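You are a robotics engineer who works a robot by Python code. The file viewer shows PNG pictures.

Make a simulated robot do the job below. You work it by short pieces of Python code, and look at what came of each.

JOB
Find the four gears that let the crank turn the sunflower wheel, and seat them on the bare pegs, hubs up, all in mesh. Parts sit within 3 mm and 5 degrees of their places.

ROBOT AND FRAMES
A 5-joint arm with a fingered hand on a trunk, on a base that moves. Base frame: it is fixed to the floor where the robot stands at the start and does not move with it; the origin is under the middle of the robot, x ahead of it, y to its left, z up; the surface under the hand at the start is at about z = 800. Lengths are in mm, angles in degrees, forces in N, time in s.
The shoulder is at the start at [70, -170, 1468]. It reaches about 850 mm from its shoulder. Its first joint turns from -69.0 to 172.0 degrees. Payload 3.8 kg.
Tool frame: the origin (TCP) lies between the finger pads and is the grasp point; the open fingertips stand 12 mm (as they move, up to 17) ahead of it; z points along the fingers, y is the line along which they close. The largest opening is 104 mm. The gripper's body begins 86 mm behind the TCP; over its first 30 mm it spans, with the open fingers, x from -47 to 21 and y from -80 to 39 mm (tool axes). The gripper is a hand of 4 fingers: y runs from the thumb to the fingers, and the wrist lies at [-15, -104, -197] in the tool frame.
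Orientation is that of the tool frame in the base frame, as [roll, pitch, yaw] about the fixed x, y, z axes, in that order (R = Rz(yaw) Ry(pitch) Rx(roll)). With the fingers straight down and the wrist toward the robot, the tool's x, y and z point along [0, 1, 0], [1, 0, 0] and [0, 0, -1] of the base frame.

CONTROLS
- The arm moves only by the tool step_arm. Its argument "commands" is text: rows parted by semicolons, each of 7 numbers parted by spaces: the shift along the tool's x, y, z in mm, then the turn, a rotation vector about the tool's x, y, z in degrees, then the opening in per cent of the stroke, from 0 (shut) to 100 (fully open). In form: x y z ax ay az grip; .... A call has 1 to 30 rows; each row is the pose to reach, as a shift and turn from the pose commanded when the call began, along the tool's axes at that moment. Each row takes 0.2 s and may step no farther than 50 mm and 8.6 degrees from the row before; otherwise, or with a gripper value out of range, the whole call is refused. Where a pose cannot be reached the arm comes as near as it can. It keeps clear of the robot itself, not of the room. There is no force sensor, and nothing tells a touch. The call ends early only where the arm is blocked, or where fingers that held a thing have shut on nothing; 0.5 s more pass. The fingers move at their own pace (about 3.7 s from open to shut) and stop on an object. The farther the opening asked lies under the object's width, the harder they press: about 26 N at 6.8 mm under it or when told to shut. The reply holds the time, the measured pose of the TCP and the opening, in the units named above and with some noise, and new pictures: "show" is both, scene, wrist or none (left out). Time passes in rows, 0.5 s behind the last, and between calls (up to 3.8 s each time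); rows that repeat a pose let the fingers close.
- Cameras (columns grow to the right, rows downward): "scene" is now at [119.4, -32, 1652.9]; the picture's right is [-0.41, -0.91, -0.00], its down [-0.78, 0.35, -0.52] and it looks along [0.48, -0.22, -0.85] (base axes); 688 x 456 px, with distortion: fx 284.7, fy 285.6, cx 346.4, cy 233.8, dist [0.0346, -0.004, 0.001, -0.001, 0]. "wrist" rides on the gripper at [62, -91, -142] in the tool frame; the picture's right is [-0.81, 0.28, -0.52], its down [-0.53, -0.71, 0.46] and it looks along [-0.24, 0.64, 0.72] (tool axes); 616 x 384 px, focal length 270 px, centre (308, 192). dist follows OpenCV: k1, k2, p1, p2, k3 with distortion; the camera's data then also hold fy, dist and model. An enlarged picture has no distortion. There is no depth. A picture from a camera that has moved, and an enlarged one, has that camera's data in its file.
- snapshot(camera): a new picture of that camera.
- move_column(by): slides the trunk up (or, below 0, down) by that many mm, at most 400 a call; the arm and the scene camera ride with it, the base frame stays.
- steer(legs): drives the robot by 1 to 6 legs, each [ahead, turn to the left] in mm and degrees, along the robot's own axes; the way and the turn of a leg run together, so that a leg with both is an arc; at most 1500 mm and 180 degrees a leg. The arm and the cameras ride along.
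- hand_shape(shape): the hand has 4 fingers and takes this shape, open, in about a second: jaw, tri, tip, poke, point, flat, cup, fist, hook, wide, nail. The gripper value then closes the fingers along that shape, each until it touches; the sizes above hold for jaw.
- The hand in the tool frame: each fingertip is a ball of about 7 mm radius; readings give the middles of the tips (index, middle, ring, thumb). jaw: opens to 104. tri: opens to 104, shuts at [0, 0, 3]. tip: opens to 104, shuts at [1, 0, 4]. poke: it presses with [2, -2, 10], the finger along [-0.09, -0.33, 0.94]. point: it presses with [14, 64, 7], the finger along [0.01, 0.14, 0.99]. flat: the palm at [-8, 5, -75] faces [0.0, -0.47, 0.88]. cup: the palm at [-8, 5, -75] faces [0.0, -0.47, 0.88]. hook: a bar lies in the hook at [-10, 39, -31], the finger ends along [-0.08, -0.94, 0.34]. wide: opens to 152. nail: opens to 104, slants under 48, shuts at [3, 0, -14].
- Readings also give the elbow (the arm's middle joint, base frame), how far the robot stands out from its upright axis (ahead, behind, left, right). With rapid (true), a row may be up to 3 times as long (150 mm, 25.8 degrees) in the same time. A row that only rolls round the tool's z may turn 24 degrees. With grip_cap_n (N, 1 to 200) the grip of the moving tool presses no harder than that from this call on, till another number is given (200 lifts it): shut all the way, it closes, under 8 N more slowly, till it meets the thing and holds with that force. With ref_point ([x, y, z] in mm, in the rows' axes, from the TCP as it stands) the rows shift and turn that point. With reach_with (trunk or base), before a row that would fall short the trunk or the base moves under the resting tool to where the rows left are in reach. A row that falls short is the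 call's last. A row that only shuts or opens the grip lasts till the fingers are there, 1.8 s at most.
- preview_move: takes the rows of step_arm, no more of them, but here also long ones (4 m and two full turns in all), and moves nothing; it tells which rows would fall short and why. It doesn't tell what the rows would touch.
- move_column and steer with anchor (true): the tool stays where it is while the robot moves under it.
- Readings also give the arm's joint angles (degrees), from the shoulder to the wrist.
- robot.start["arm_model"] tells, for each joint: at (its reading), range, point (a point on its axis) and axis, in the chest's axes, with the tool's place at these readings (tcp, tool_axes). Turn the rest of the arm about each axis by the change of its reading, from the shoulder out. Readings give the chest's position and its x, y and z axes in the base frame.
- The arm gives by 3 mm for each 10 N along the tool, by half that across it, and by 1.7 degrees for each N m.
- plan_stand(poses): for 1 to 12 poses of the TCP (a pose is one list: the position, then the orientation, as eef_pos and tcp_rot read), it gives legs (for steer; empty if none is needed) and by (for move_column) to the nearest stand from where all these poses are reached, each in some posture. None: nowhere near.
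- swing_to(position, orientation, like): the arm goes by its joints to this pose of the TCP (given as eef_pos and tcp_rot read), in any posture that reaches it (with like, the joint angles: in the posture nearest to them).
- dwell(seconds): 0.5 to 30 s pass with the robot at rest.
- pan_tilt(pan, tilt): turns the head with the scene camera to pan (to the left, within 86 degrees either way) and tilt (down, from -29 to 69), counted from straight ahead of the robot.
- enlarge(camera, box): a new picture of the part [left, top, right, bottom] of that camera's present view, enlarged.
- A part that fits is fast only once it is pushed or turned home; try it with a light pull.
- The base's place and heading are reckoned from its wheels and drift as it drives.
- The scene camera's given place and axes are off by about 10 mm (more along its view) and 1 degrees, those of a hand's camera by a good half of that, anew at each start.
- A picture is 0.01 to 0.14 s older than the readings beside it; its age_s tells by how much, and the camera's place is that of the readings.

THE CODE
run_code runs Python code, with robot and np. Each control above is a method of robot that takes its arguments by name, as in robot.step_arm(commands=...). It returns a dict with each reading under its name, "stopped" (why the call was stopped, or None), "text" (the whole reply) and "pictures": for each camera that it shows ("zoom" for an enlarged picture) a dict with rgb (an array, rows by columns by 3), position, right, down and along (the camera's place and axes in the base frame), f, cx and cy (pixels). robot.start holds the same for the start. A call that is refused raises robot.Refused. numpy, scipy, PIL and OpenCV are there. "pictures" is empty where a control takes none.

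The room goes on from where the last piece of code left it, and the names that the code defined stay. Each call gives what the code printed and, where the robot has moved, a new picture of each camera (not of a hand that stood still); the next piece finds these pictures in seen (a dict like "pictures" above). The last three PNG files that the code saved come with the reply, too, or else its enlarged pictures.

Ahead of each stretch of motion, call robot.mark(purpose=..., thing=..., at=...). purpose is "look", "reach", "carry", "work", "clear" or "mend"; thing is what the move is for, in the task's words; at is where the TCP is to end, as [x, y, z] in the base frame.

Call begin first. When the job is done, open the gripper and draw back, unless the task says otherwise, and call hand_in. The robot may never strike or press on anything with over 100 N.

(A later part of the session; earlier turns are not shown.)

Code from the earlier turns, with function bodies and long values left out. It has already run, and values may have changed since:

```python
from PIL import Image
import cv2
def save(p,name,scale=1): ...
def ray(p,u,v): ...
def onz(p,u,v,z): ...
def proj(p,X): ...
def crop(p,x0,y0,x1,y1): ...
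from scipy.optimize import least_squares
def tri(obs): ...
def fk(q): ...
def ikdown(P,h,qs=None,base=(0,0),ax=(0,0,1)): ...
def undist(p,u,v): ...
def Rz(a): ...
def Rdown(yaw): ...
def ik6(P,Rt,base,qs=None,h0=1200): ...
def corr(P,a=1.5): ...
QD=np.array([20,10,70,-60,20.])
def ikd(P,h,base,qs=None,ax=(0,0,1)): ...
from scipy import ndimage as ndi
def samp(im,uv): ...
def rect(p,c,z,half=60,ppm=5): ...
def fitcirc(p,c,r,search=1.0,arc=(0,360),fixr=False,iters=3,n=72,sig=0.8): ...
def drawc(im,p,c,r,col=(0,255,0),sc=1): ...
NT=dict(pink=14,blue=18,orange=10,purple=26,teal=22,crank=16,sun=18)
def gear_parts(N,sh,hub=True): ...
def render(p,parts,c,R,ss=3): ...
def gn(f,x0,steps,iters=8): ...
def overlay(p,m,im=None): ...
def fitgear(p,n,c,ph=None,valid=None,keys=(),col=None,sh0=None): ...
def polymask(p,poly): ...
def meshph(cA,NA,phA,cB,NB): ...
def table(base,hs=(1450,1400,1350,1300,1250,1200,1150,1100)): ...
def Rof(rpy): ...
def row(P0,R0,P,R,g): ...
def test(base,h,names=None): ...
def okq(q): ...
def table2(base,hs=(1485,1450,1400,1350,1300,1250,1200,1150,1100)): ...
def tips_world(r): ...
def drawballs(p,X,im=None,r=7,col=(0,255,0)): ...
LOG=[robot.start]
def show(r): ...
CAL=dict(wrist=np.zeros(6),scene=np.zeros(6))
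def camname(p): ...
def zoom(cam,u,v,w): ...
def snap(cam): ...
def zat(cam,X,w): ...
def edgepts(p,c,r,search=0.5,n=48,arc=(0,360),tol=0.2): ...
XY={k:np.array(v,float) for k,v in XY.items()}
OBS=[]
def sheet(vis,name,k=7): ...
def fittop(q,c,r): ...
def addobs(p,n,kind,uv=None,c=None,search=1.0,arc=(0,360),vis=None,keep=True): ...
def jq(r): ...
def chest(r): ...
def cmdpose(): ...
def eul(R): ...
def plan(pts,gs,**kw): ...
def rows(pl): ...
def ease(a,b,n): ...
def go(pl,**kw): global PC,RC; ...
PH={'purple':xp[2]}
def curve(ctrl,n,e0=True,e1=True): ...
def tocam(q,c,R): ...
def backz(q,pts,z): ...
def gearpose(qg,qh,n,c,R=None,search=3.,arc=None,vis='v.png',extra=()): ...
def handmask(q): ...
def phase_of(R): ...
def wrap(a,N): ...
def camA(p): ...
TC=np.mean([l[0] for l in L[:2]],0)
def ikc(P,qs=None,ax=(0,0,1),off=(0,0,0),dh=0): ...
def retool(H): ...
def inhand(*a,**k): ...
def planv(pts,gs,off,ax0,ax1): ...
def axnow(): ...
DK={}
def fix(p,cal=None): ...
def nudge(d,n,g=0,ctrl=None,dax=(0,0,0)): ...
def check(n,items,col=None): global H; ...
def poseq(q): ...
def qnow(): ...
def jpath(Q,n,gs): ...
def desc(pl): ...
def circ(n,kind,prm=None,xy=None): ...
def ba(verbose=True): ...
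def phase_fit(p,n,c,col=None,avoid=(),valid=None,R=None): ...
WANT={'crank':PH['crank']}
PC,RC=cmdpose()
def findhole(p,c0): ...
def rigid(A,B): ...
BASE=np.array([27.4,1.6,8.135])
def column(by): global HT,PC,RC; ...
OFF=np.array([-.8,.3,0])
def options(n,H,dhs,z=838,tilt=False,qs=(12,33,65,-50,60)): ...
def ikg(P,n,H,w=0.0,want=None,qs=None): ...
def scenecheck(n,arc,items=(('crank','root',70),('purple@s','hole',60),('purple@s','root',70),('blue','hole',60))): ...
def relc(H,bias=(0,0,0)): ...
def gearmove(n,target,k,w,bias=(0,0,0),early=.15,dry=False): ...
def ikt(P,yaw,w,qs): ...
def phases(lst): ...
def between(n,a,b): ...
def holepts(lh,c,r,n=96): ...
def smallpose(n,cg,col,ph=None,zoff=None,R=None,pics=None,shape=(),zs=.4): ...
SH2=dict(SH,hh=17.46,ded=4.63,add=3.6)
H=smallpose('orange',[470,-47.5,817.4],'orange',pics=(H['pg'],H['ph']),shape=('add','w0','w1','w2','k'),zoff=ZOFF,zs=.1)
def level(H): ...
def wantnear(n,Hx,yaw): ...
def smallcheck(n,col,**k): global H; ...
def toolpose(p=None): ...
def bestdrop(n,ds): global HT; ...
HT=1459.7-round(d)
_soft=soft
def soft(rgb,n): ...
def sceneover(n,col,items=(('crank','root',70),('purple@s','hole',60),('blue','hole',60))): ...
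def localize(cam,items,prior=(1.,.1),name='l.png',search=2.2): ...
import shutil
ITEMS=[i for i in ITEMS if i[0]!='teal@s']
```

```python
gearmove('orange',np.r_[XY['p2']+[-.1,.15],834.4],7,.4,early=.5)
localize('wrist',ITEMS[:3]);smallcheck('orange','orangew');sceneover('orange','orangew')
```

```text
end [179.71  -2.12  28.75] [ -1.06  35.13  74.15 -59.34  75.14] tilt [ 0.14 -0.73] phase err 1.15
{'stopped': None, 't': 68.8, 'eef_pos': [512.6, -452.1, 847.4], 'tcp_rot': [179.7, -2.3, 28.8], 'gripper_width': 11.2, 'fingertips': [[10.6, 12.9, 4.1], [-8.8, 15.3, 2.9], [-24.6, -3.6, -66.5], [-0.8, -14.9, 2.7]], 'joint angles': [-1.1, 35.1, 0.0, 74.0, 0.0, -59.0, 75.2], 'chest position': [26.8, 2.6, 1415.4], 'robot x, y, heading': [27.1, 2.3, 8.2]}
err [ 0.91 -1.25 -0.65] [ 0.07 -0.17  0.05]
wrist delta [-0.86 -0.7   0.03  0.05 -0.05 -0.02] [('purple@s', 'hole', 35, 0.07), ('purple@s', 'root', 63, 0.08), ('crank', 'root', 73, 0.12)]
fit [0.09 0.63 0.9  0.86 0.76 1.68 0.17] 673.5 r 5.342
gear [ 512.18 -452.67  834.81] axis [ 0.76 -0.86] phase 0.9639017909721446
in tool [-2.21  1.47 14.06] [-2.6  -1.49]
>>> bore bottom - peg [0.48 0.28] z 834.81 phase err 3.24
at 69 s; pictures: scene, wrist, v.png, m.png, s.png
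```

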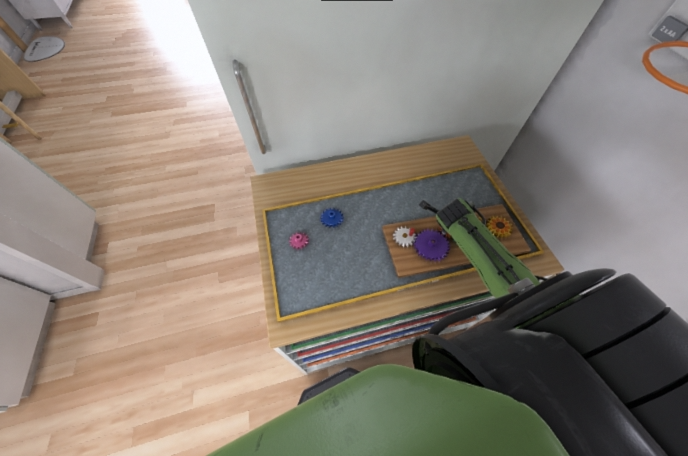

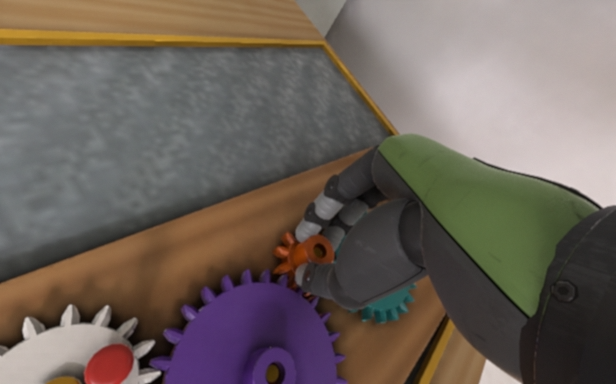

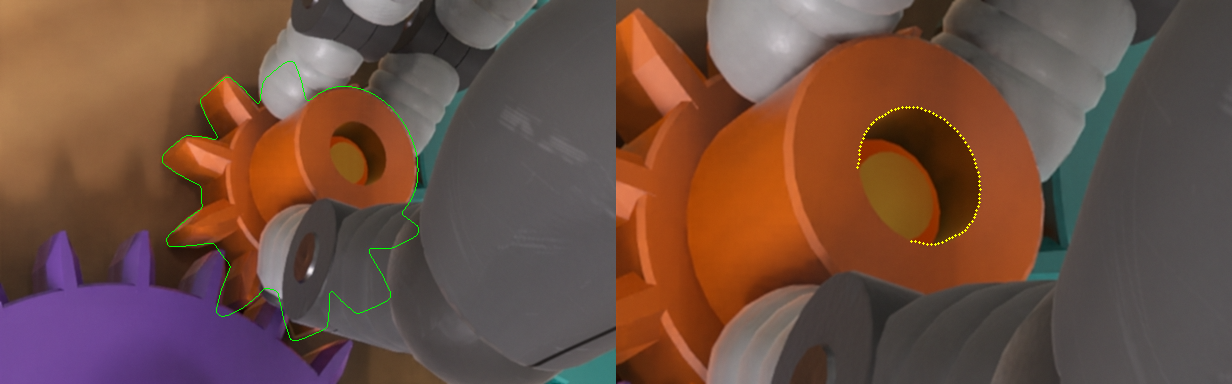

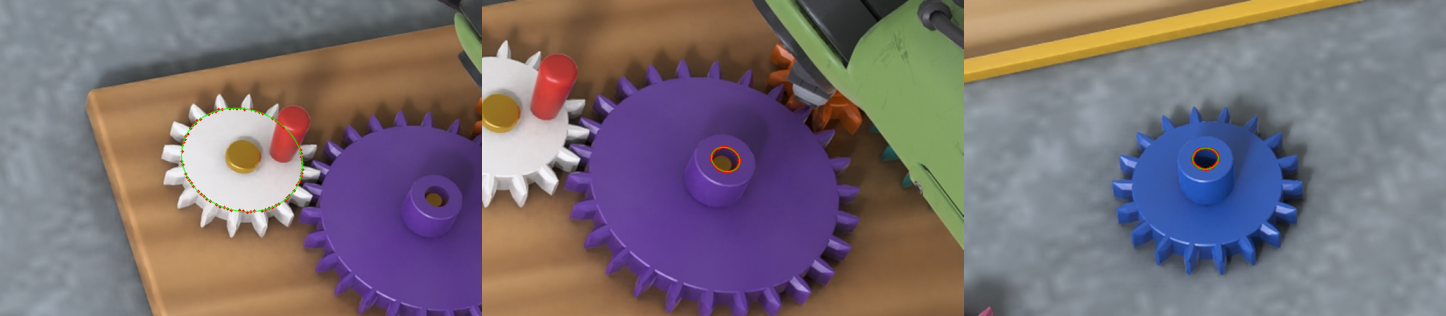

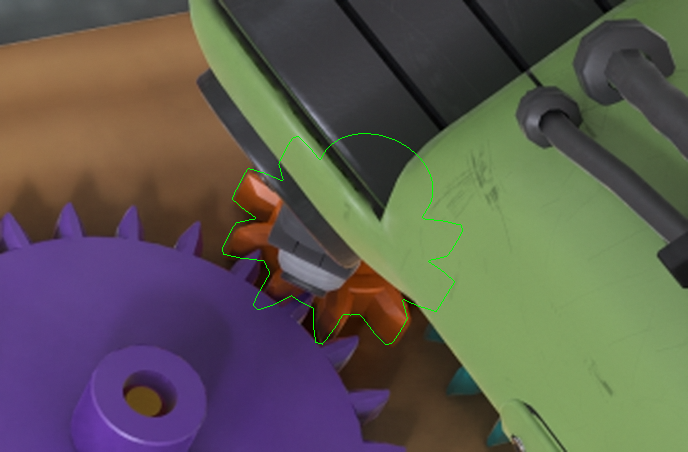

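```python
robot.mark(purpose='clear',thing='orange gear',at=PC.round(1).tolist())
r=go([(PC,RC,40,None)])
c0=circ('pink','hole')[0];p=zat('scene',c0,60);c=addobs(p,'pink','hole',c=findhole(p,c0),keep=False);assert np.linalg.norm(c-c0)<2
q0_=qnow();y0=phase_of(RC);g=XY['pink']
Q=[q0_,ikt(PC+[0,0,28],y0,.2,q0_),ikt(PC+[5,30,66],y0+8,.2,q0_),ikc(np.r_[560,-250,918],qs=QD)[2],ikc(np.r_[g+[-4,-25],900],qs=QD,off=OFF)[2],ikc(np.r_[g,862],qs=QD,off=OFF)[2]]
pl=jpath(Q,22,42);desc(pl[::2])
robot.mark(purpose='reach',thing='pink gear',at=[622,0,832])
r=go(pl)
p=zat('wrist',c0,80);c=addobs(p,'pink','hole',c=findhole(p,c0),keep=False);P,Rt=toolpose(p);print('hub in tool',Rt.T@(c-P))
XY['orange@s']=XY['p2'].copy()
localize('scene',[('crank','root',70),('p4','top',60),('sun','root',60),('purple@s','hole',60)],prior=(.5,.03),name='m.png',search=1.)
vis=[]
for n,k in (('teal@s','hole'),('teal@s','root'),('purple@s','root'),('orange@s','hole')): addobs(zat('scene',circ(n,k)[0],60),n,k,vis=vis,keep=False)
phases((('teal','teal@s',[(*XY['p2'],834,24,10)]),('sun','sun',[])));print(PH);between('pink','teal','sun')
save(zat('scene',np.r_[490,-470,835],130),'a.png')
```

```text
{'stopped': None, 't': 70.2, 'eef_pos': [513.1, -451.3, 848.0], 'tcp_rot': [179.6, -2.4, 28.8], 'gripper_width': 42.0, 'fingertips': [[9.8, 27.9, 3.4], [-9.7, 27.3, 3.9], [-24.4, -6.5, -56.5], [0.1, -29.7, 3.3]], 'joint angles': [-1.0, 35.1, 0.0, 73.9, 0.0, -58.8, 75.2], 'chest position': [27.3, 2.1, 1415.3], 'robot x, y, heading': [27.1, 2.3, 8.3]}
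err [ 1.41 -0.45 -0.05] [ 0.03 -0.3   0.05]
scene 32 pink hole [ 0.1  -0.04  0.  ] 5.28 0.028 48
[ 511.88 -450.87  851.24] [179.7  -1.9  28.4] 42 [ -1.  35.  75. -60.  75.]
[ 513.43 -446.26  876.65] [179.4  -0.2  26.5] 42 [ -1.  36.  80. -68.  76.]
[ 519.61 -413.57  904.38] [179.6   0.6  30.8] 42 [ -1.  36.  89. -74.  72.]
[ 530.69 -363.78  906.69] [-178.8    0.8   41.4] 42 [ -1.  31.  92. -74.  62.]
[ 544.87 -306.94  907.43] [-178.2    0.4   54.3] 42 [  1.  26.  95. -71.  49.]
[ 562.17 -244.99  904.69] [-178.1    0.1   67.5] 42 [  3.  19.  95. -68.  35.]
[ 581.13 -180.77  898.5 ] [-178.    -0.1   79.6] 42 [  7.  12.  91. -65.  21.]
[ 597.99 -118.37  892.93] [-178.1   -0.3   90. ] 42 [ 11.   5.  86. -62.   9.]
[611.19 -63.97 887.72] [-178.8   -0.3   98.7] 42 [ 14.  -1.  80. -59.  -0.]
[619.39 -23.01 878.32] [-179.7   -0.1  104.8] 42 [ 17.  -4.  74. -55.  -7.]
[621.95  -2.18 864.87] [-180.    -0.   107.6] 42 [ 19.  -6.  69. -51.  -9.]
{'stopped': None, 't': 74.9, 'eef_pos': [621.3, -0.0, 860.9], 'tcp_rot': [-180.0, -0.1, 108.0], 'gripper_width': 43.0, 'fingertips': [[8.7, 28.4, 4.0], [-8.0, 28.8, 3.5], [-24.4, -6.5, -56.5], [0.1, -29.7, 3.3]], 'joint angles': [19.0, -6.1, 0.0, 67.5, 0.0, -50.2, -9.6], 'chest position': [27.4, 2.4, 1415.4], 'robot x, y, heading': [27.1, 2.3, 8.3]}
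err [-0.7  -0.08 -1.1 ] [0.1  0.03 0.08]
wrist 33 pink hole [-1.42  0.7   0.  ] 5.3 0.001 43
hub in tool [ 0.83  0.4  26.4 ]
scene delta [ 0.08 -0.1   0.34  0.   -0.01  0.  ] [('crank', 'root', 74, 0.09), ('p4', 'top', 42, 0.12), ('sun', 'root', 80, 0.1), ('purple@s', 'hole', 30, 0.24)]
scene 33 teal@s hole [ 0.25 -0.19  0.  ] 5.28 0.032 46
scene 33 teal@s root [ 0.16 -0.14  0.  ] 39.31 0.043 115
scene 33 purple@s root [0.04 0.59 0.  ] 47.33 0.036 126
scene 33 orange@s hole [ 0.52 -0.44  0.  ] 5.28 0.029 48
{'purple': np.float64(0.8252959134236313), 'pink': np.float64(4.248219386898834), 'orange': np.float64(5.252688913801492), 'teal': np.float64(9.717184149867713), 'crank': np.float64(17.045184421314996), 'sun': np.float64(1.6103910289004824)}
pink 5.577186178721618 8.582561118578063 7.079873648649841
at 75 s; pictures: scene, wrist, m.png, p.png, a.png
```

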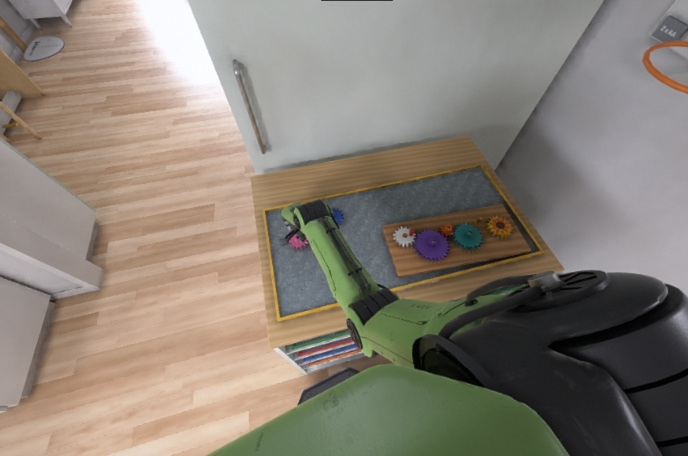

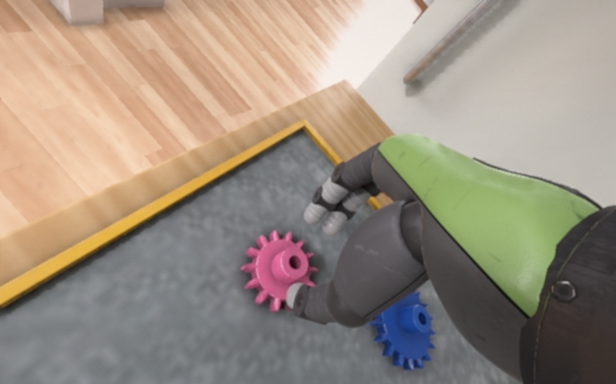

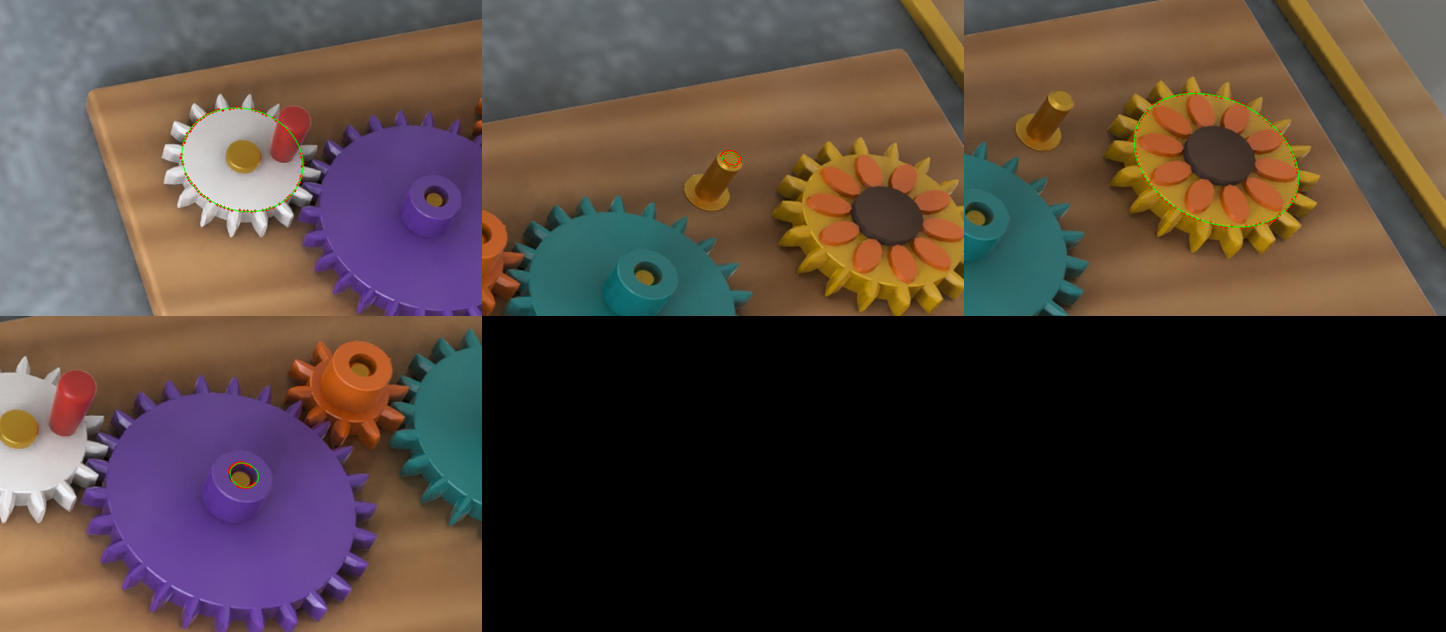

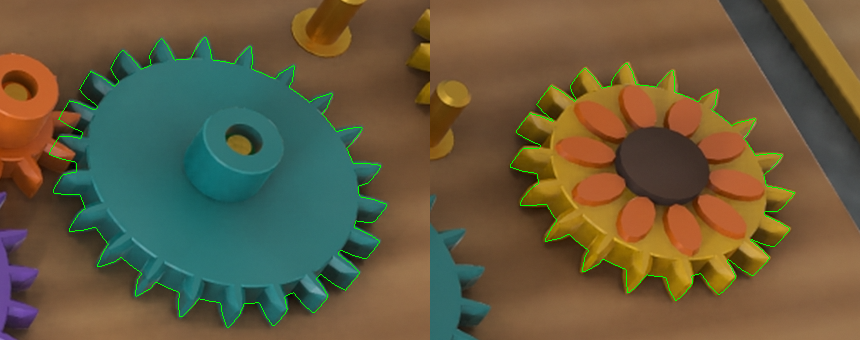

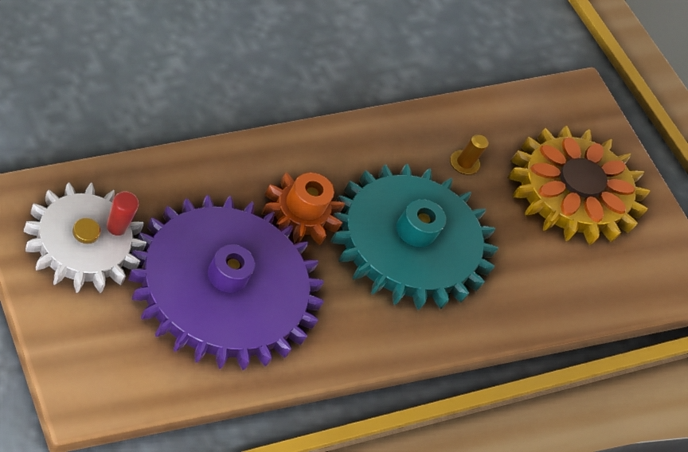

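```python
XY['teal@s']+=[.2,-.16];XY['purple@s']+=[.04,.59];XY['orange@s']+=[.45,-.4]
a=PC+RC@OFF;g=(XY['pink']+(PC+RC@(Rt.T@(c-P)))[:2])/2;print(g)
pl=planv(curve([a,np.r_[g,852],np.r_[g,832.4]],6),42,OFF,axnow(),(0,0,1))
r=go(pl)
p=zat('wrist',c0,80);c=addobs(p,'pink','hole',c=findhole(p,c0),keep=False);P,Rt=toolpose(p);ht=Rt.T@(c-P);print('hub in tool',ht)
if np.linalg.norm(ht[:2]-OFF[:2])<2.8 and soft(p['rgb'],'pink').mean()>.2:
    r=go([(PC,RC,0,None)],grip_cap_n=15)
    Hc_=inhand('pink',np.r_[c[:2],817.4])
    H=smallpose('pink',np.r_[c[:2],817.4],'pink',shape=('add','w0','w1','w2','k'));H_pk0=H
    options('pink',H,(0,10,20,30),z=840)
```

```text
[622.33   0.2 ]
{'stopped': None, 't': 76.4, 'eef_pos': [622.1, 0.5, 832.5], 'tcp_rot': [-179.9, 0.0, 107.9], 'gripper_width': 43.0, 'fingertips': [[8.7, 28.4, 4.0], [-8.0, 28.8, 3.5], [-24.4, -6.5, -56.5], [0.1, -29.7, 3.3]], 'joint angles': [20.2, -5.9, 0.0, 59.7, 0.0, -43.6, -9.4], 'chest position': [27.3, 2.3, 1415.3], 'robot x, y, heading': [27.1, 2.3, 8.2]}
err [ 0.3  -0.37  0.1 ] [-0.03  0.1   0.32]
wrist 34 pink hole [-0.98  1.29  0.  ] 5.28 0.002 40
hub in tool [-0.05  0.67 -3.38]
{'stopped': None, 't': 78.3, 'eef_pos': [622.3, 0.5, 832.9], 'tcp_rot': [-180.0, 0.1, 107.7], 'gripper_width': 13.0, 'fingertips': [[9.4, 11.4, 4.7], [-8.7, 11.5, 4.0], [-25.5, -6.8, -61.1], [-0.2, -17.1, 2.6]], 'joint angles': [20.2, -5.9, 0.0, 59.8, 0.0, -43.6, -9.4], 'chest position': [27.3, 2.3, 1415.3], 'robot x, y, heading': [27.1, 2.3, 8.2]}
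err [ 0.5  -0.37  0.5 ] [-0.1  -0.03  0.12]
gear [620.94   0.08 817.5 ] axis deg [0.22 0.54] res 0.037 37 [109] sd [0.11 0.04 0.16 0.14 0.13]
silhouette [-0.67  0.38  9.63] 778.6431949502801
phase [9.51]
in tool [ 0.04 -1.43 15.4 ] axis [-0.34 -0.38]
in tool [-0.37 -0.32 14.41] [-0.41 -0.26]
fit [ 0.14 -0.06 -0.18 -0.49  0.62 -0.15  1.61  3.11  3.46  2.52  0.96  0.56] 29.2 r 5.28
gear [621.03   0.02 817.22] axis [0.62 0.49] phase 9.843593758646252
in tool [-0.45 -0.25 14.68] [-0.25 -0.62]
0 1414  | z840 yaw 4.6 [ 18.  39.  41. -58.  81.] e0.0 phase err 2.59 | z866 yaw -4.9 [ 20.  40.  45. -68.  88.] e0.0 phase err -6.95
10 1424  | z840 yaw 8.2 [ 18.  38.  39. -54.  79.] e0.0 phase err 6.19 | z866 yaw -1.3 [ 19.  39.  44. -65.  86.] e0.0 phase err -3.27
20 1434  | z840 yaw 11.7 [ 19.  38.  36. -49.  76.] e0.0 phase err 9.73 | z866 yaw 2.4 [ 18.  39.  42. -61.  83.] e0.0 phase err 0.40
30 1444  | z840 yaw 15.2 [ 19.  37.  33. -44.  73.] e0.0 phase err -12.51 | z866 yaw 6.0 [ 18.  39.  41. -56.  80.] e0.0 phase err 4.04
at 78 s; pictures: scene, wrist, v.png
```

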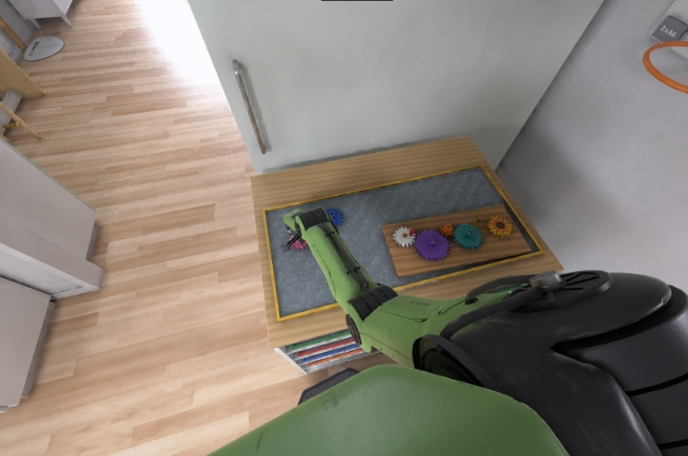

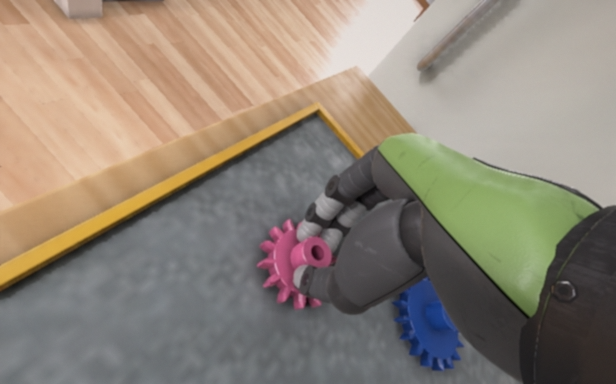

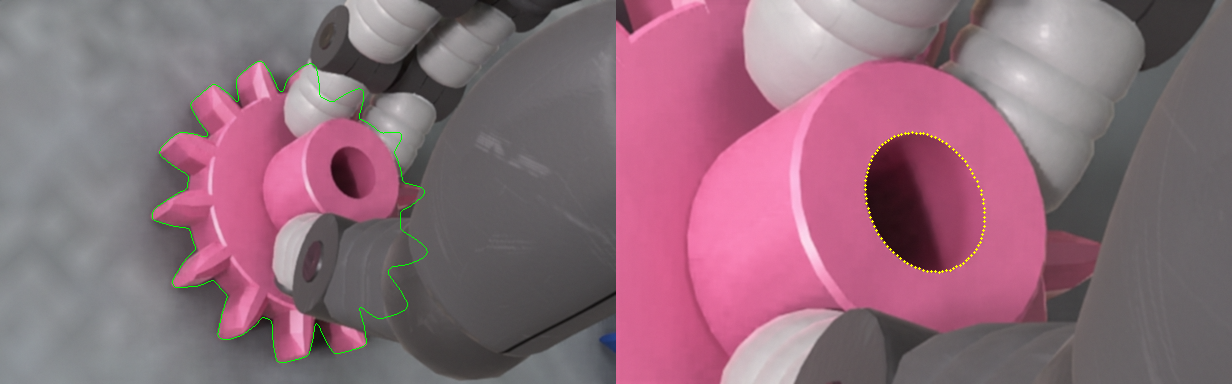

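```python
SH2.update(zip(('add','w0','w1','w2','k'),H['x'][7:]));ZOFF=14.5
Hl=level(H);qs=np.array([19,39,44,-65,86.]);wn=wantnear('pink',Hl,2)
p,R,qh,tl,pe=ikg(np.r_[XY['p4'],868],'pink',Hl,.2,want=wn,qs=qs);print(eul(R),qh,tl,pe)
qh2=ikg(np.r_[XY['p4']+[8,18],898],'pink',Hl,.15,want=wn,qs=qs)[2]
Q=[qnow(),ikc(PC+[0,0,38])[2],ikc(np.r_[612,-90,908],qs=QD)[2],ikc(np.r_[585,-350,920],qs=QD)[2],qh2,qh]
pl=jpath(Q,27,0);desc(pl[::2])
robot.mark(purpose='carry',thing='pink gear',at=[516,-567,848])
r=go(pl)
```

```text
[179.31   0.32  -2.39] [ 18.22  39.98  47.22 -68.18  86.5 ] [0.35 0.67] -4.390779354165943
[622.06   0.83 835.89] [-180.    -0.   107.6] 0 [ 20.  -6.  61. -44.  -9.]
[622.57  -7.26 859.31] [-179.9   -0.   106.8] 0 [ 19.  -6.  68. -50.  -9.]
[619.85 -38.31 883.34] [-179.8   -0.1  102.7] 0 [ 16.  -3.  76. -56.  -5.]
[614.09 -86.42 895.2 ] [-179.1   -0.2   95.3] 0 [ 14.   2.  82. -60.   3.]
[ 606.92 -144.08  896.77] [-177.8   -0.3   85.4] 0 [ 12.   8.  85. -63.  13.]
[ 599.69 -207.89  897.58] [-176.9   -0.    74. ] 0 [ 11.  14.  86. -66.  25.]
[ 592.78 -274.54  900.91] [-177.     0.4   61.5] 0 [ 10.  21.  85. -68.  38.]
[ 585.85 -339.86  904.44] [-177.4    0.6   48. ] 0 [ 10.  27.  82. -70.  51.]
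[ 577.16 -400.76  906.46] [-177.8    0.8   34.1] 0 [ 11.  31.  77. -72.  62.]
[ 564.74 -453.95  906.1 ] [-178.3    1.1   20.6] 0 [ 13.  35.  70. -74.  72.]
[ 549.39 -498.62  904.64] [-179.     1.1    8.9] 0 [ 15.  37.  63. -76.  80.]
[ 533.84 -534.52  900.84] [180.    0.7   0.7] 0 [ 17.  39.  56. -75.  85.]
[ 520.92 -559.71  891.17] [179.4   0.4  -2.9] 0 [ 18.  40.  50. -71.  87.]
[ 516.38 -567.55  882.68] [179.3   0.3  -2.4] 0 [ 18.  40.  47. -68.  87.]
{'stopped': None, 't': 84.2, 'eef_pos': [517.1, -568.6, 882.8], 'tcp_rot': [179.4, 0.3, -2.2], 'gripper_width': 12.4, 'fingertips': [[9.4, 11.4, 4.7], [-8.7, 11.5, 4.0], [-24.8, -5.0, -65.2], [-0.2, -17.1, 2.6]], 'joint angles': [18.3, 39.9, 0.0, 47.1, 0.0, -68.0, 86.4], 'chest position': [27.0, 2.0, 1415.3], 'robot x, y, heading': [27.1, 2.3, 8.2]}
err [ 0.72 -1.05  0.12] [ 0.09 -0.03  0.19]
at 84 s; pictures: scene, wrist
```

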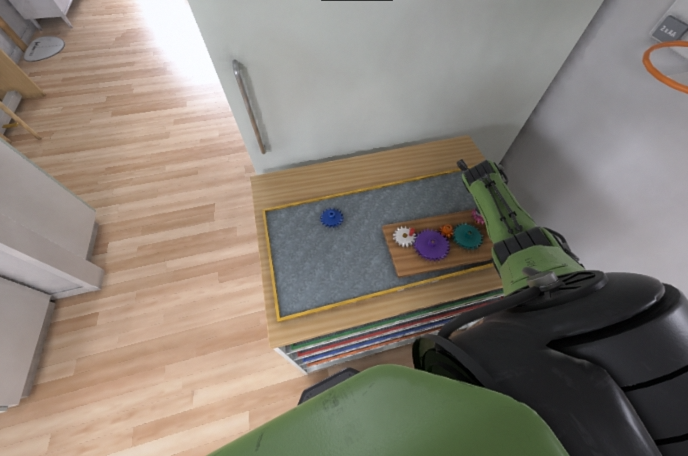

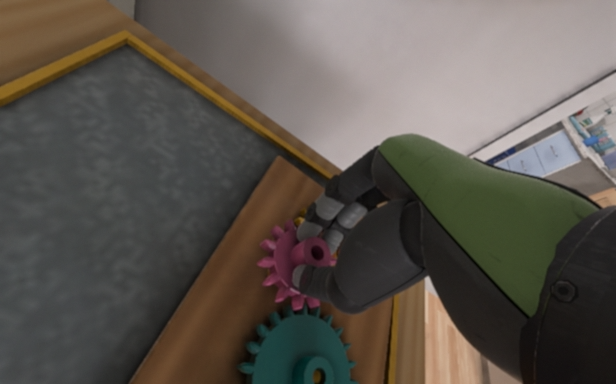

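```python
ITEMS=[('teal@s','hole',70),('teal@s','root',200,dict(arc=(-190,25)))]
SI=(('crank','root',70),('teal@s','hole',60),('teal@s','root',60),('orange@s','hole',60))
localize('wrist',ITEMS);shutil.copy('l.png','l_.jpg')
Hc_=inhand('pink',PC+RC@H['off']);print('circles:',(Hc_['c']-10*Hc_['R'][:,2])[:2]-XY['p4'])
smallcheck('pink','pink');sceneover('pink','pink',SI)
Image.open('v.png').save('v2.png');Image.open('l.png').save('l2.png')
```

```text
wrist delta [-1.08  0.03  0.76  0.02 -0.04  0.03] [('teal@s', 'hole', 33, 0.07), ('teal@s', 'root', 70, 0.12)]
gear [ 517.57 -567.19  867.56] axis deg [-0.36 -0.03] res 0.054 37 [110] sd [0.08 0.1  0.17 0.18 0.14]
silhouette [0.37 0.63 0.3 ] 755.6929014150778
phase [0.2]
in tool [ 0.49 -1.59 15.22] axis [ 0.66 -0.64]
in tool [-0.41 -0.19 15.04] [ 0.52 -0.61]
circles: [1.77 0.27]
fit [ 0.09  0.1   0.17  0.23  0.43 -2.5   1.49] 64.7 r 5.297
gear [ 517.64 -566.81  868.17] axis [ 0.43 -0.23] phase 0.18657207814786148
in tool [-0.35 -0.56 14.43] [-0.27 -0.78]
>>> bore bottom - peg [1.71 0.68] z 868.17 phase err -6.89
at 84 s; pictures: s.png, v2.png, l2.png
```

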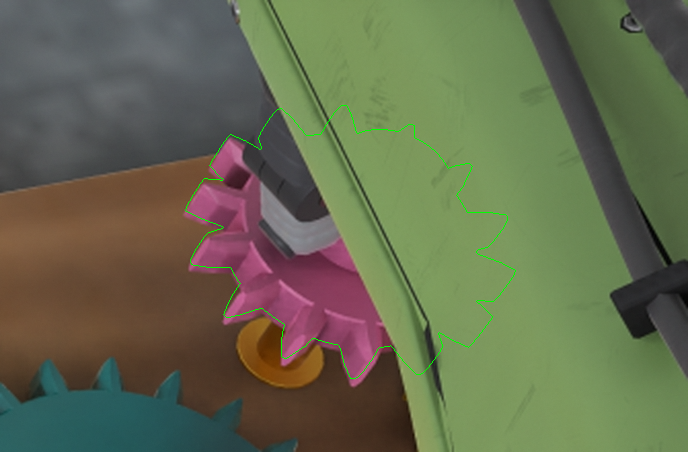

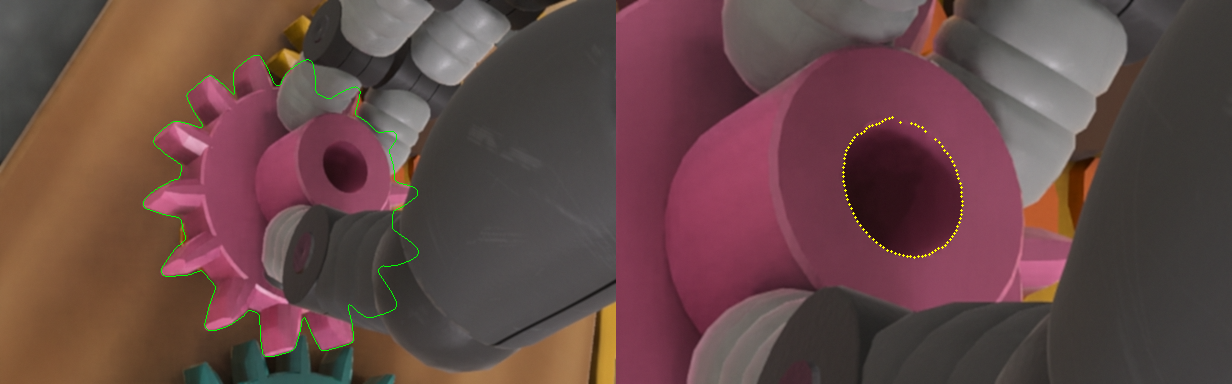

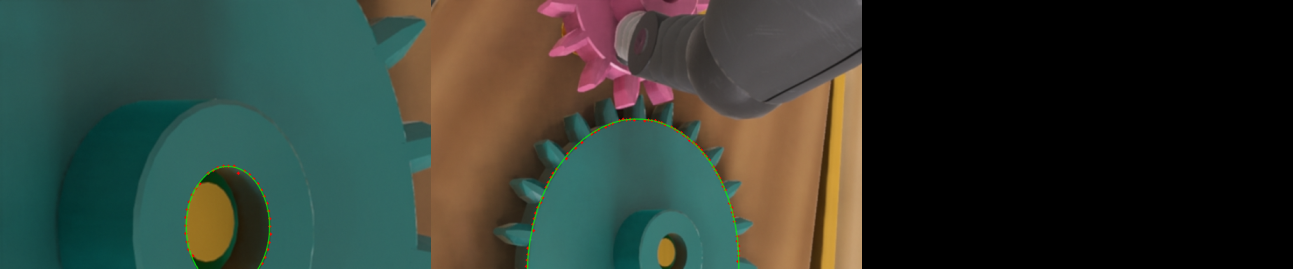

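```python
B4=(-.2,-.2,-.3)
gearmove('pink',np.r_[XY['p4'],860.3],4,.3,bias=B4)
localize('wrist',ITEMS);smallcheck('pink','pink');sceneover('pink','pink',SI)
```

```text
end [178.46   0.17   2.65] [ 15.55  40.06  48.88 -64.5   84.24] tilt [0.25 0.66] phase err -1.85
{'stopped': None, 't': 85.5, 'eef_pos': [514.4, -567.9, 875.3], 'tcp_rot': [178.6, 0.2, 2.5], 'gripper_width': 12.3, 'fingertips': [[9.4, 11.4, 4.7], [-8.7, 11.5, 4.0], [-24.8, -5.0, -65.2], [-0.2, -17.1, 2.6]], 'joint angles': [15.6, 40.0, 0.0, 48.8, 0.0, -64.6, 84.2], 'chest position': [27.3, 2.0, 1415.3], 'robot x, y, heading': [27.1, 2.3, 8.2]}
err [-0.4  -0.04  0.18] [ 0.14  0.04 -0.15]
wrist delta [-0.84  0.29 -0.27 -0.01 -0.01  0.02] [('teal@s', 'hole', 30, 0.06), ('teal@s', 'root', 65, 0.07)]
fit [-0.4  -0.55 -0.85 -0.7   0.99  0.15  1.66] 71.8 r 5.301
gear [ 514.69 -566.85  859.84] axis [0.99 0.7 ] phase 5.36390411286051
in tool [-0.52 -0.59 14.48] [-0.67 -0.77]
>>> bore bottom - peg [-1.34  0.48] z 859.84 phase err -1.72
at 86 s; pictures: scene, wrist, v.png, m.png, s.png
```

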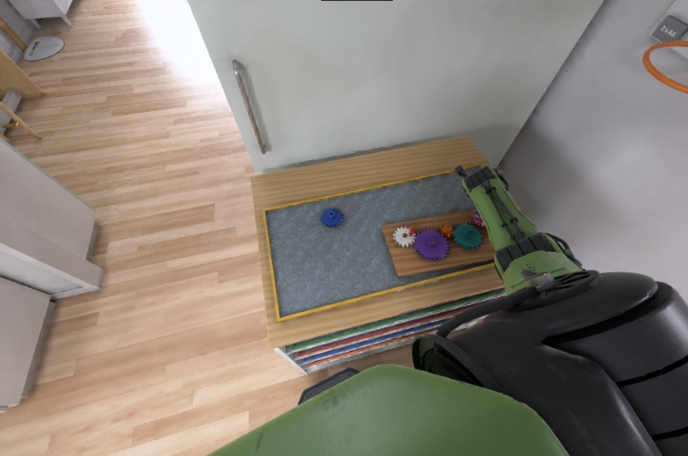

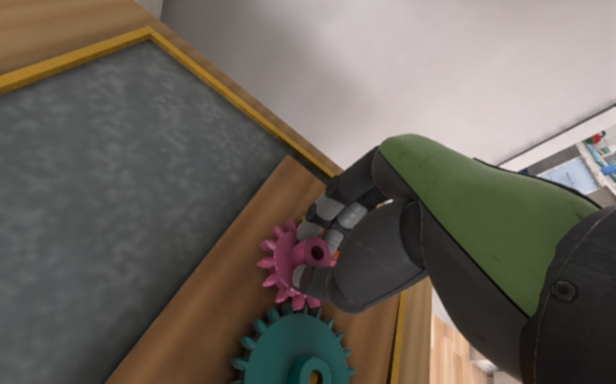

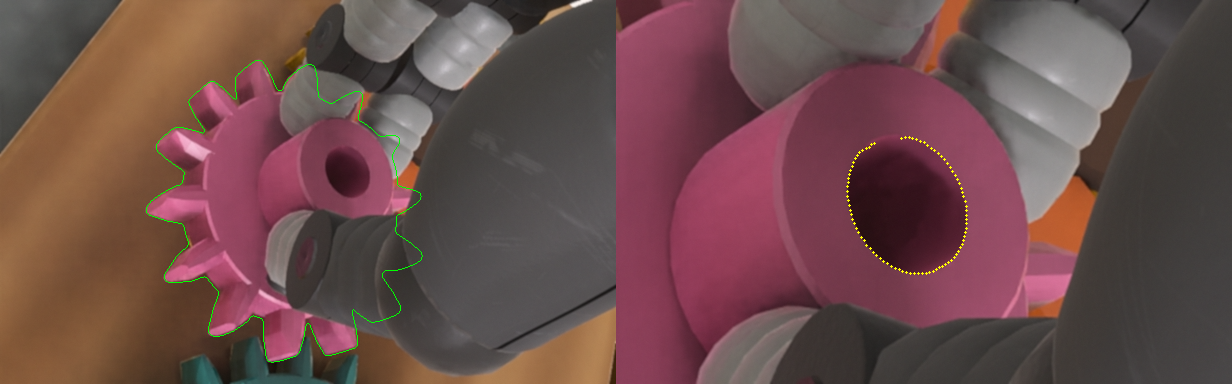

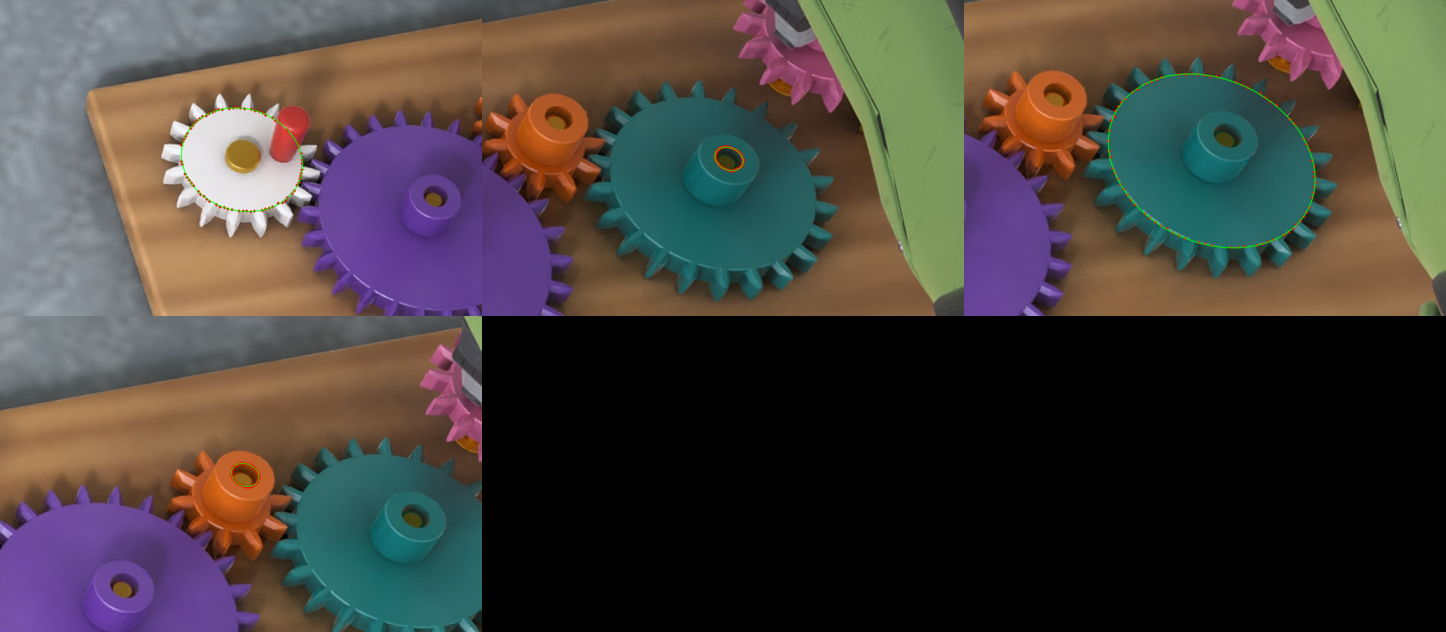

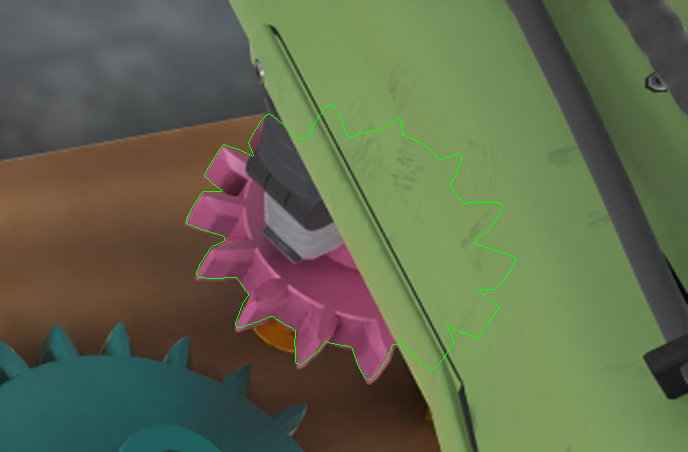

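```python
gearmove('pink',np.r_[XY['p4']+[-.3,.2],850],6,.4,early=0.)
localize('wrist',ITEMS);smallcheck('pink','pink')
if abs(H['c'][2]-850)<1.7 and np.linalg.norm(H['c'][:2]-XY['p4'])<1.5 and abs(wrap(phase_of(H['R'])-WANT['pink'],14))<4:
    gearmove('pink',np.r_[XY['p4'],834.4],7,.6,early=.5)
    localize('wrist',ITEMS);smallcheck('pink','pink')
sceneover('pink','pink',SI)
```

```text
end [178.77  -0.71   3.81] [ 15.73  39.61  46.6  -60.99  83.88] tilt [0.12 0.35] phase err -0.56
{'stopped': None, 't': 87.0, 'eef_pos': [516.2, -568.1, 866.0], 'tcp_rot': [178.7, -0.8, 3.8], 'gripper_width': 13.6, 'fingertips': [[8.9, 10.5, 4.1], [-8.7, 11.5, 4.0], [-24.8, -5.0, -65.2], [-0.9, -16.7, 2.4]], 'joint angles': [15.7, 39.6, 0.0, 46.7, 0.0, -61.0, 84.0], 'chest position': [27.3, 2.1, 1415.3], 'robot x, y, heading': [27.1, 2.3, 8.2]}
err [0.74 0.25 0.72] [-0.06 -0.09 -0.01]
wrist delta [-0.62  0.58  0.54 -0.   -0.02  0.02] [('teal@s', 'hole', 24, 0.05), ('teal@s', 'root', 64, 0.09)]
fit [ 0.12  0.13  0.22  0.85 -1.59  4.18  1.8 ] 98.2 r 5.209
gear [ 516.07 -567.6   851.01] axis [-1.59 -0.85] phase 10.86357726591703
in tool [-0.95 -0.59 14.46] [ 0.82 -1.93]
>>> bore bottom - peg [ 0.49 -0.  ] z 851.01 phase err 3.78
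end [-179.1    -0.55    2.37] [ 20.27  38.4   37.45 -56.61  82.55] tilt [-1.37 -2.93] phase err 2.35
{'stopped': None, 't': 88.6, 'eef_pos': [516.5, -567.8, 849.4], 'tcp_rot': [-179.0, -0.4, 2.5], 'gripper_width': 13.5, 'fingertips': [[8.9, 10.5, 4.1], [-8.7, 11.5, 4.0], [-24.8, -5.0, -65.2], [-0.9, -16.7, 2.4]], 'joint angles': [20.3, 38.4, 0.0, 37.6, 0.0, -56.9, 82.3], 'chest position': [27.5, 1.9, 1415.4], 'robot x, y, heading': [27.1, 2.3, 8.2]}
err [1.21 0.92 0.77] [0.09 0.16 0.13]
wrist delta [-0.3  -0.58  0.28  0.03  0.    0.  ] [('teal@s', 'hole', 21, 0.03), ('teal@s', 'root', 58, 0.09)]
fit [ 0.34  0.38  0.65  2.17 -0.42 -1.89  1.98] 292.3 r 5.241
gear [ 516.17 -567.49  834.83] axis [-0.42 -2.17] phase 7.8014404093253376
in tool [-0.73 -0.55 14.46] [ 0.2  -1.15]
>>> bore bottom - peg [0.38 0.34] z 834.83 phase err 0.72
at 89 s; pictures: scene, wrist, v.png, m.png, s.png
```

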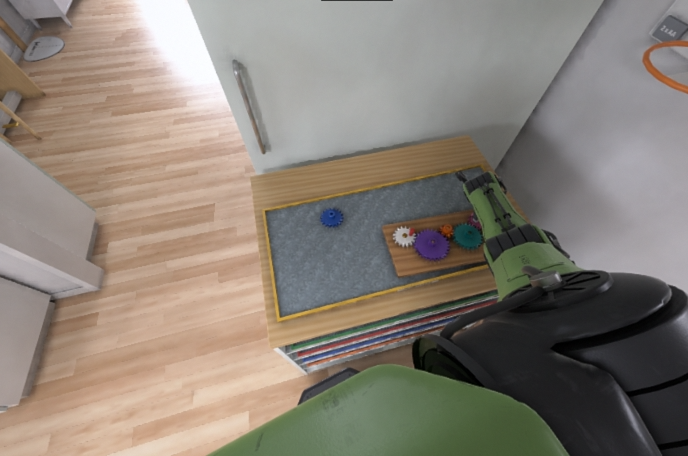

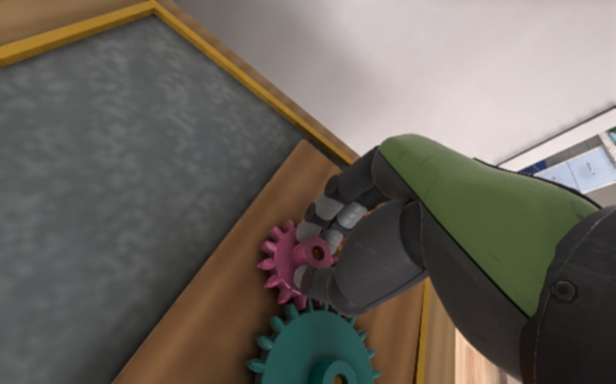

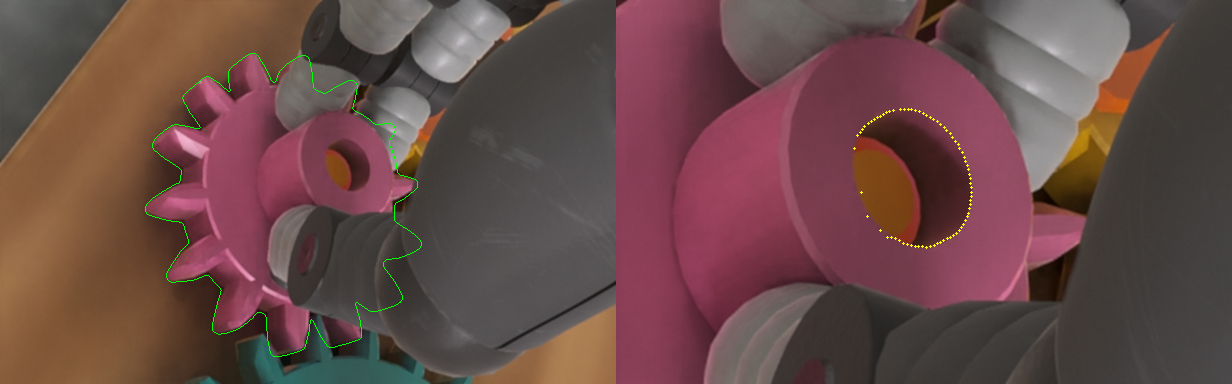

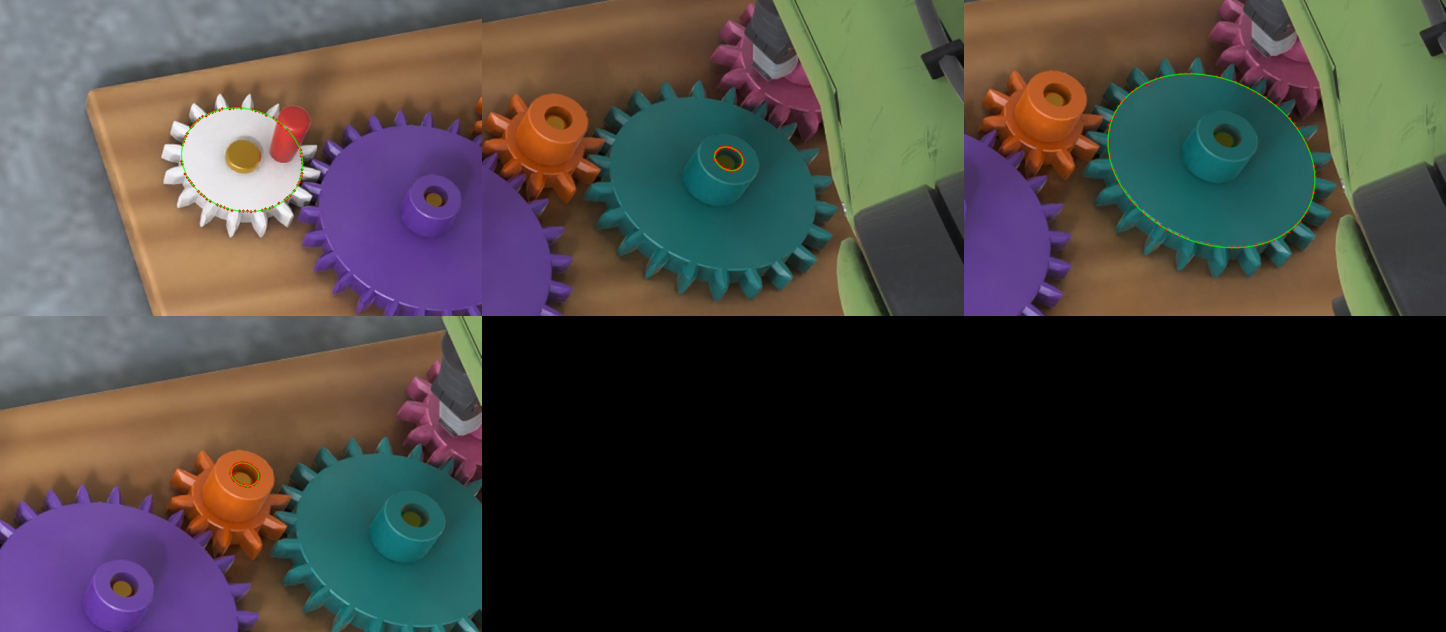

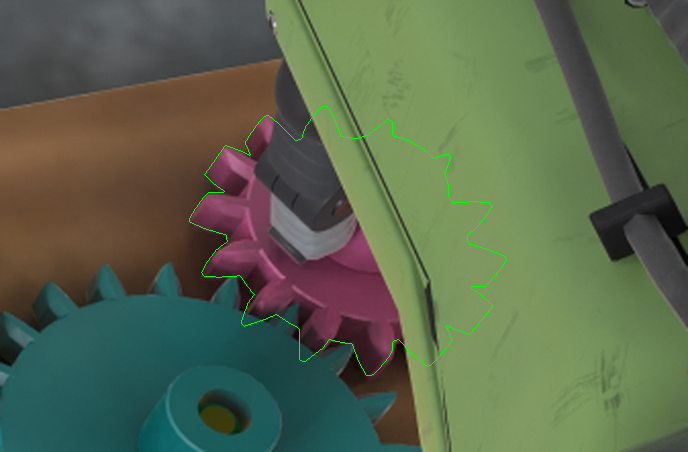

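```python
def segdist(a,b,c,d):
    s=np.linspace(0,1,60)[:,None];A=a+(b-a)*s;B=c+(d-c)*s;return np.linalg.norm(A[:,None]-B[None],axis=-1).min()
cam=snap('scene')['position'];q0_=qnow();y0=phase_of(RC)
for P in ([500,-600,980],[470,-620,980],[440,-620,970],[420,-600,970],[400,-620,970],[440,-650,970]):
    q=ikt(np.array(P,float),y0,.4,q0_);p,R=poseq(q);pts=[Rz(BASE[2])@a+[BASE[0],BASE[1],HT] for a in fk(q)[2]];ch=[pts[1],pts[2],pts[3],p]
    print(P,eul(R),q,[[round(segdist(cam,np.r_[XY[n],835],a,b)) for a,b in zip(ch,ch[1:])]+[round(segdist(cam,np.r_[XY[n],835],p+R@TC,p+R@TC))] for n in('p4','sun')])
robot.mark(purpose='clear',thing='pink gear',at=[440,-620,970])
r=go([(PC,RC,42,None)])
```

```text
[500, -600, 980] [172.98   3.76 -11.93] [ 18.09  46.95  59.41 -88.85  88.59] [[111, 89, 114, 196], [88, 60, 96, 211]]
[470, -620, 980] [170.29   5.05 -16.95] [ 15.9   48.65  58.31 -90.76  91.71] [[112, 100, 128, 187], [97, 70, 94, 196]]
[440, -620, 970] [166.41   5.   -17.49] [  7.91  49.53  64.64 -92.51  96.88] [[112, 97, 115, 154], [103, 67, 83, 163]]
[420, -600, 970] [162.99   3.78 -13.36] [ -2.65  50.85  77.44 -95.19 102.3 ] [[112, 77, 86, 117], [103, 52, 62, 130]]
[400, -620, 970] [160.24   4.02 -14.61] [ -5.69  52.52  76.46 -94.08 104.58] [[112, 83, 87, 111], [103, 58, 68, 116]]
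[440, -650, 970] [169.64   6.76 -22.94] [ 18.18  49.69  48.62 -88.08  92.51] [[112, 113, 147, 186], [94, 81, 108, 186]]
{'stopped': None, 't': 90.0, 'eef_pos': [516.7, -567.8, 849.1], 'tcp_rot': [-179.0, -0.4, 2.5], 'gripper_width': 42.2, 'fingertips': [[9.0, 28.4, 3.8], [-8.9, 28.9, 3.9], [-25.1, -6.3, -56.3], [0.4, -30.6, 3.1]], 'joint angles': [20.5, 38.4, 0.0, 37.2, 0.0, -56.6, 82.2], 'chest position': [27.3, 2.0, 1415.3], 'robot x, y, heading': [27.1, 2.3, 8.3]}
err [1.41 0.92 0.47] [0.09 0.16 0.13]
at 90 s; pictures: scene, wrist
```

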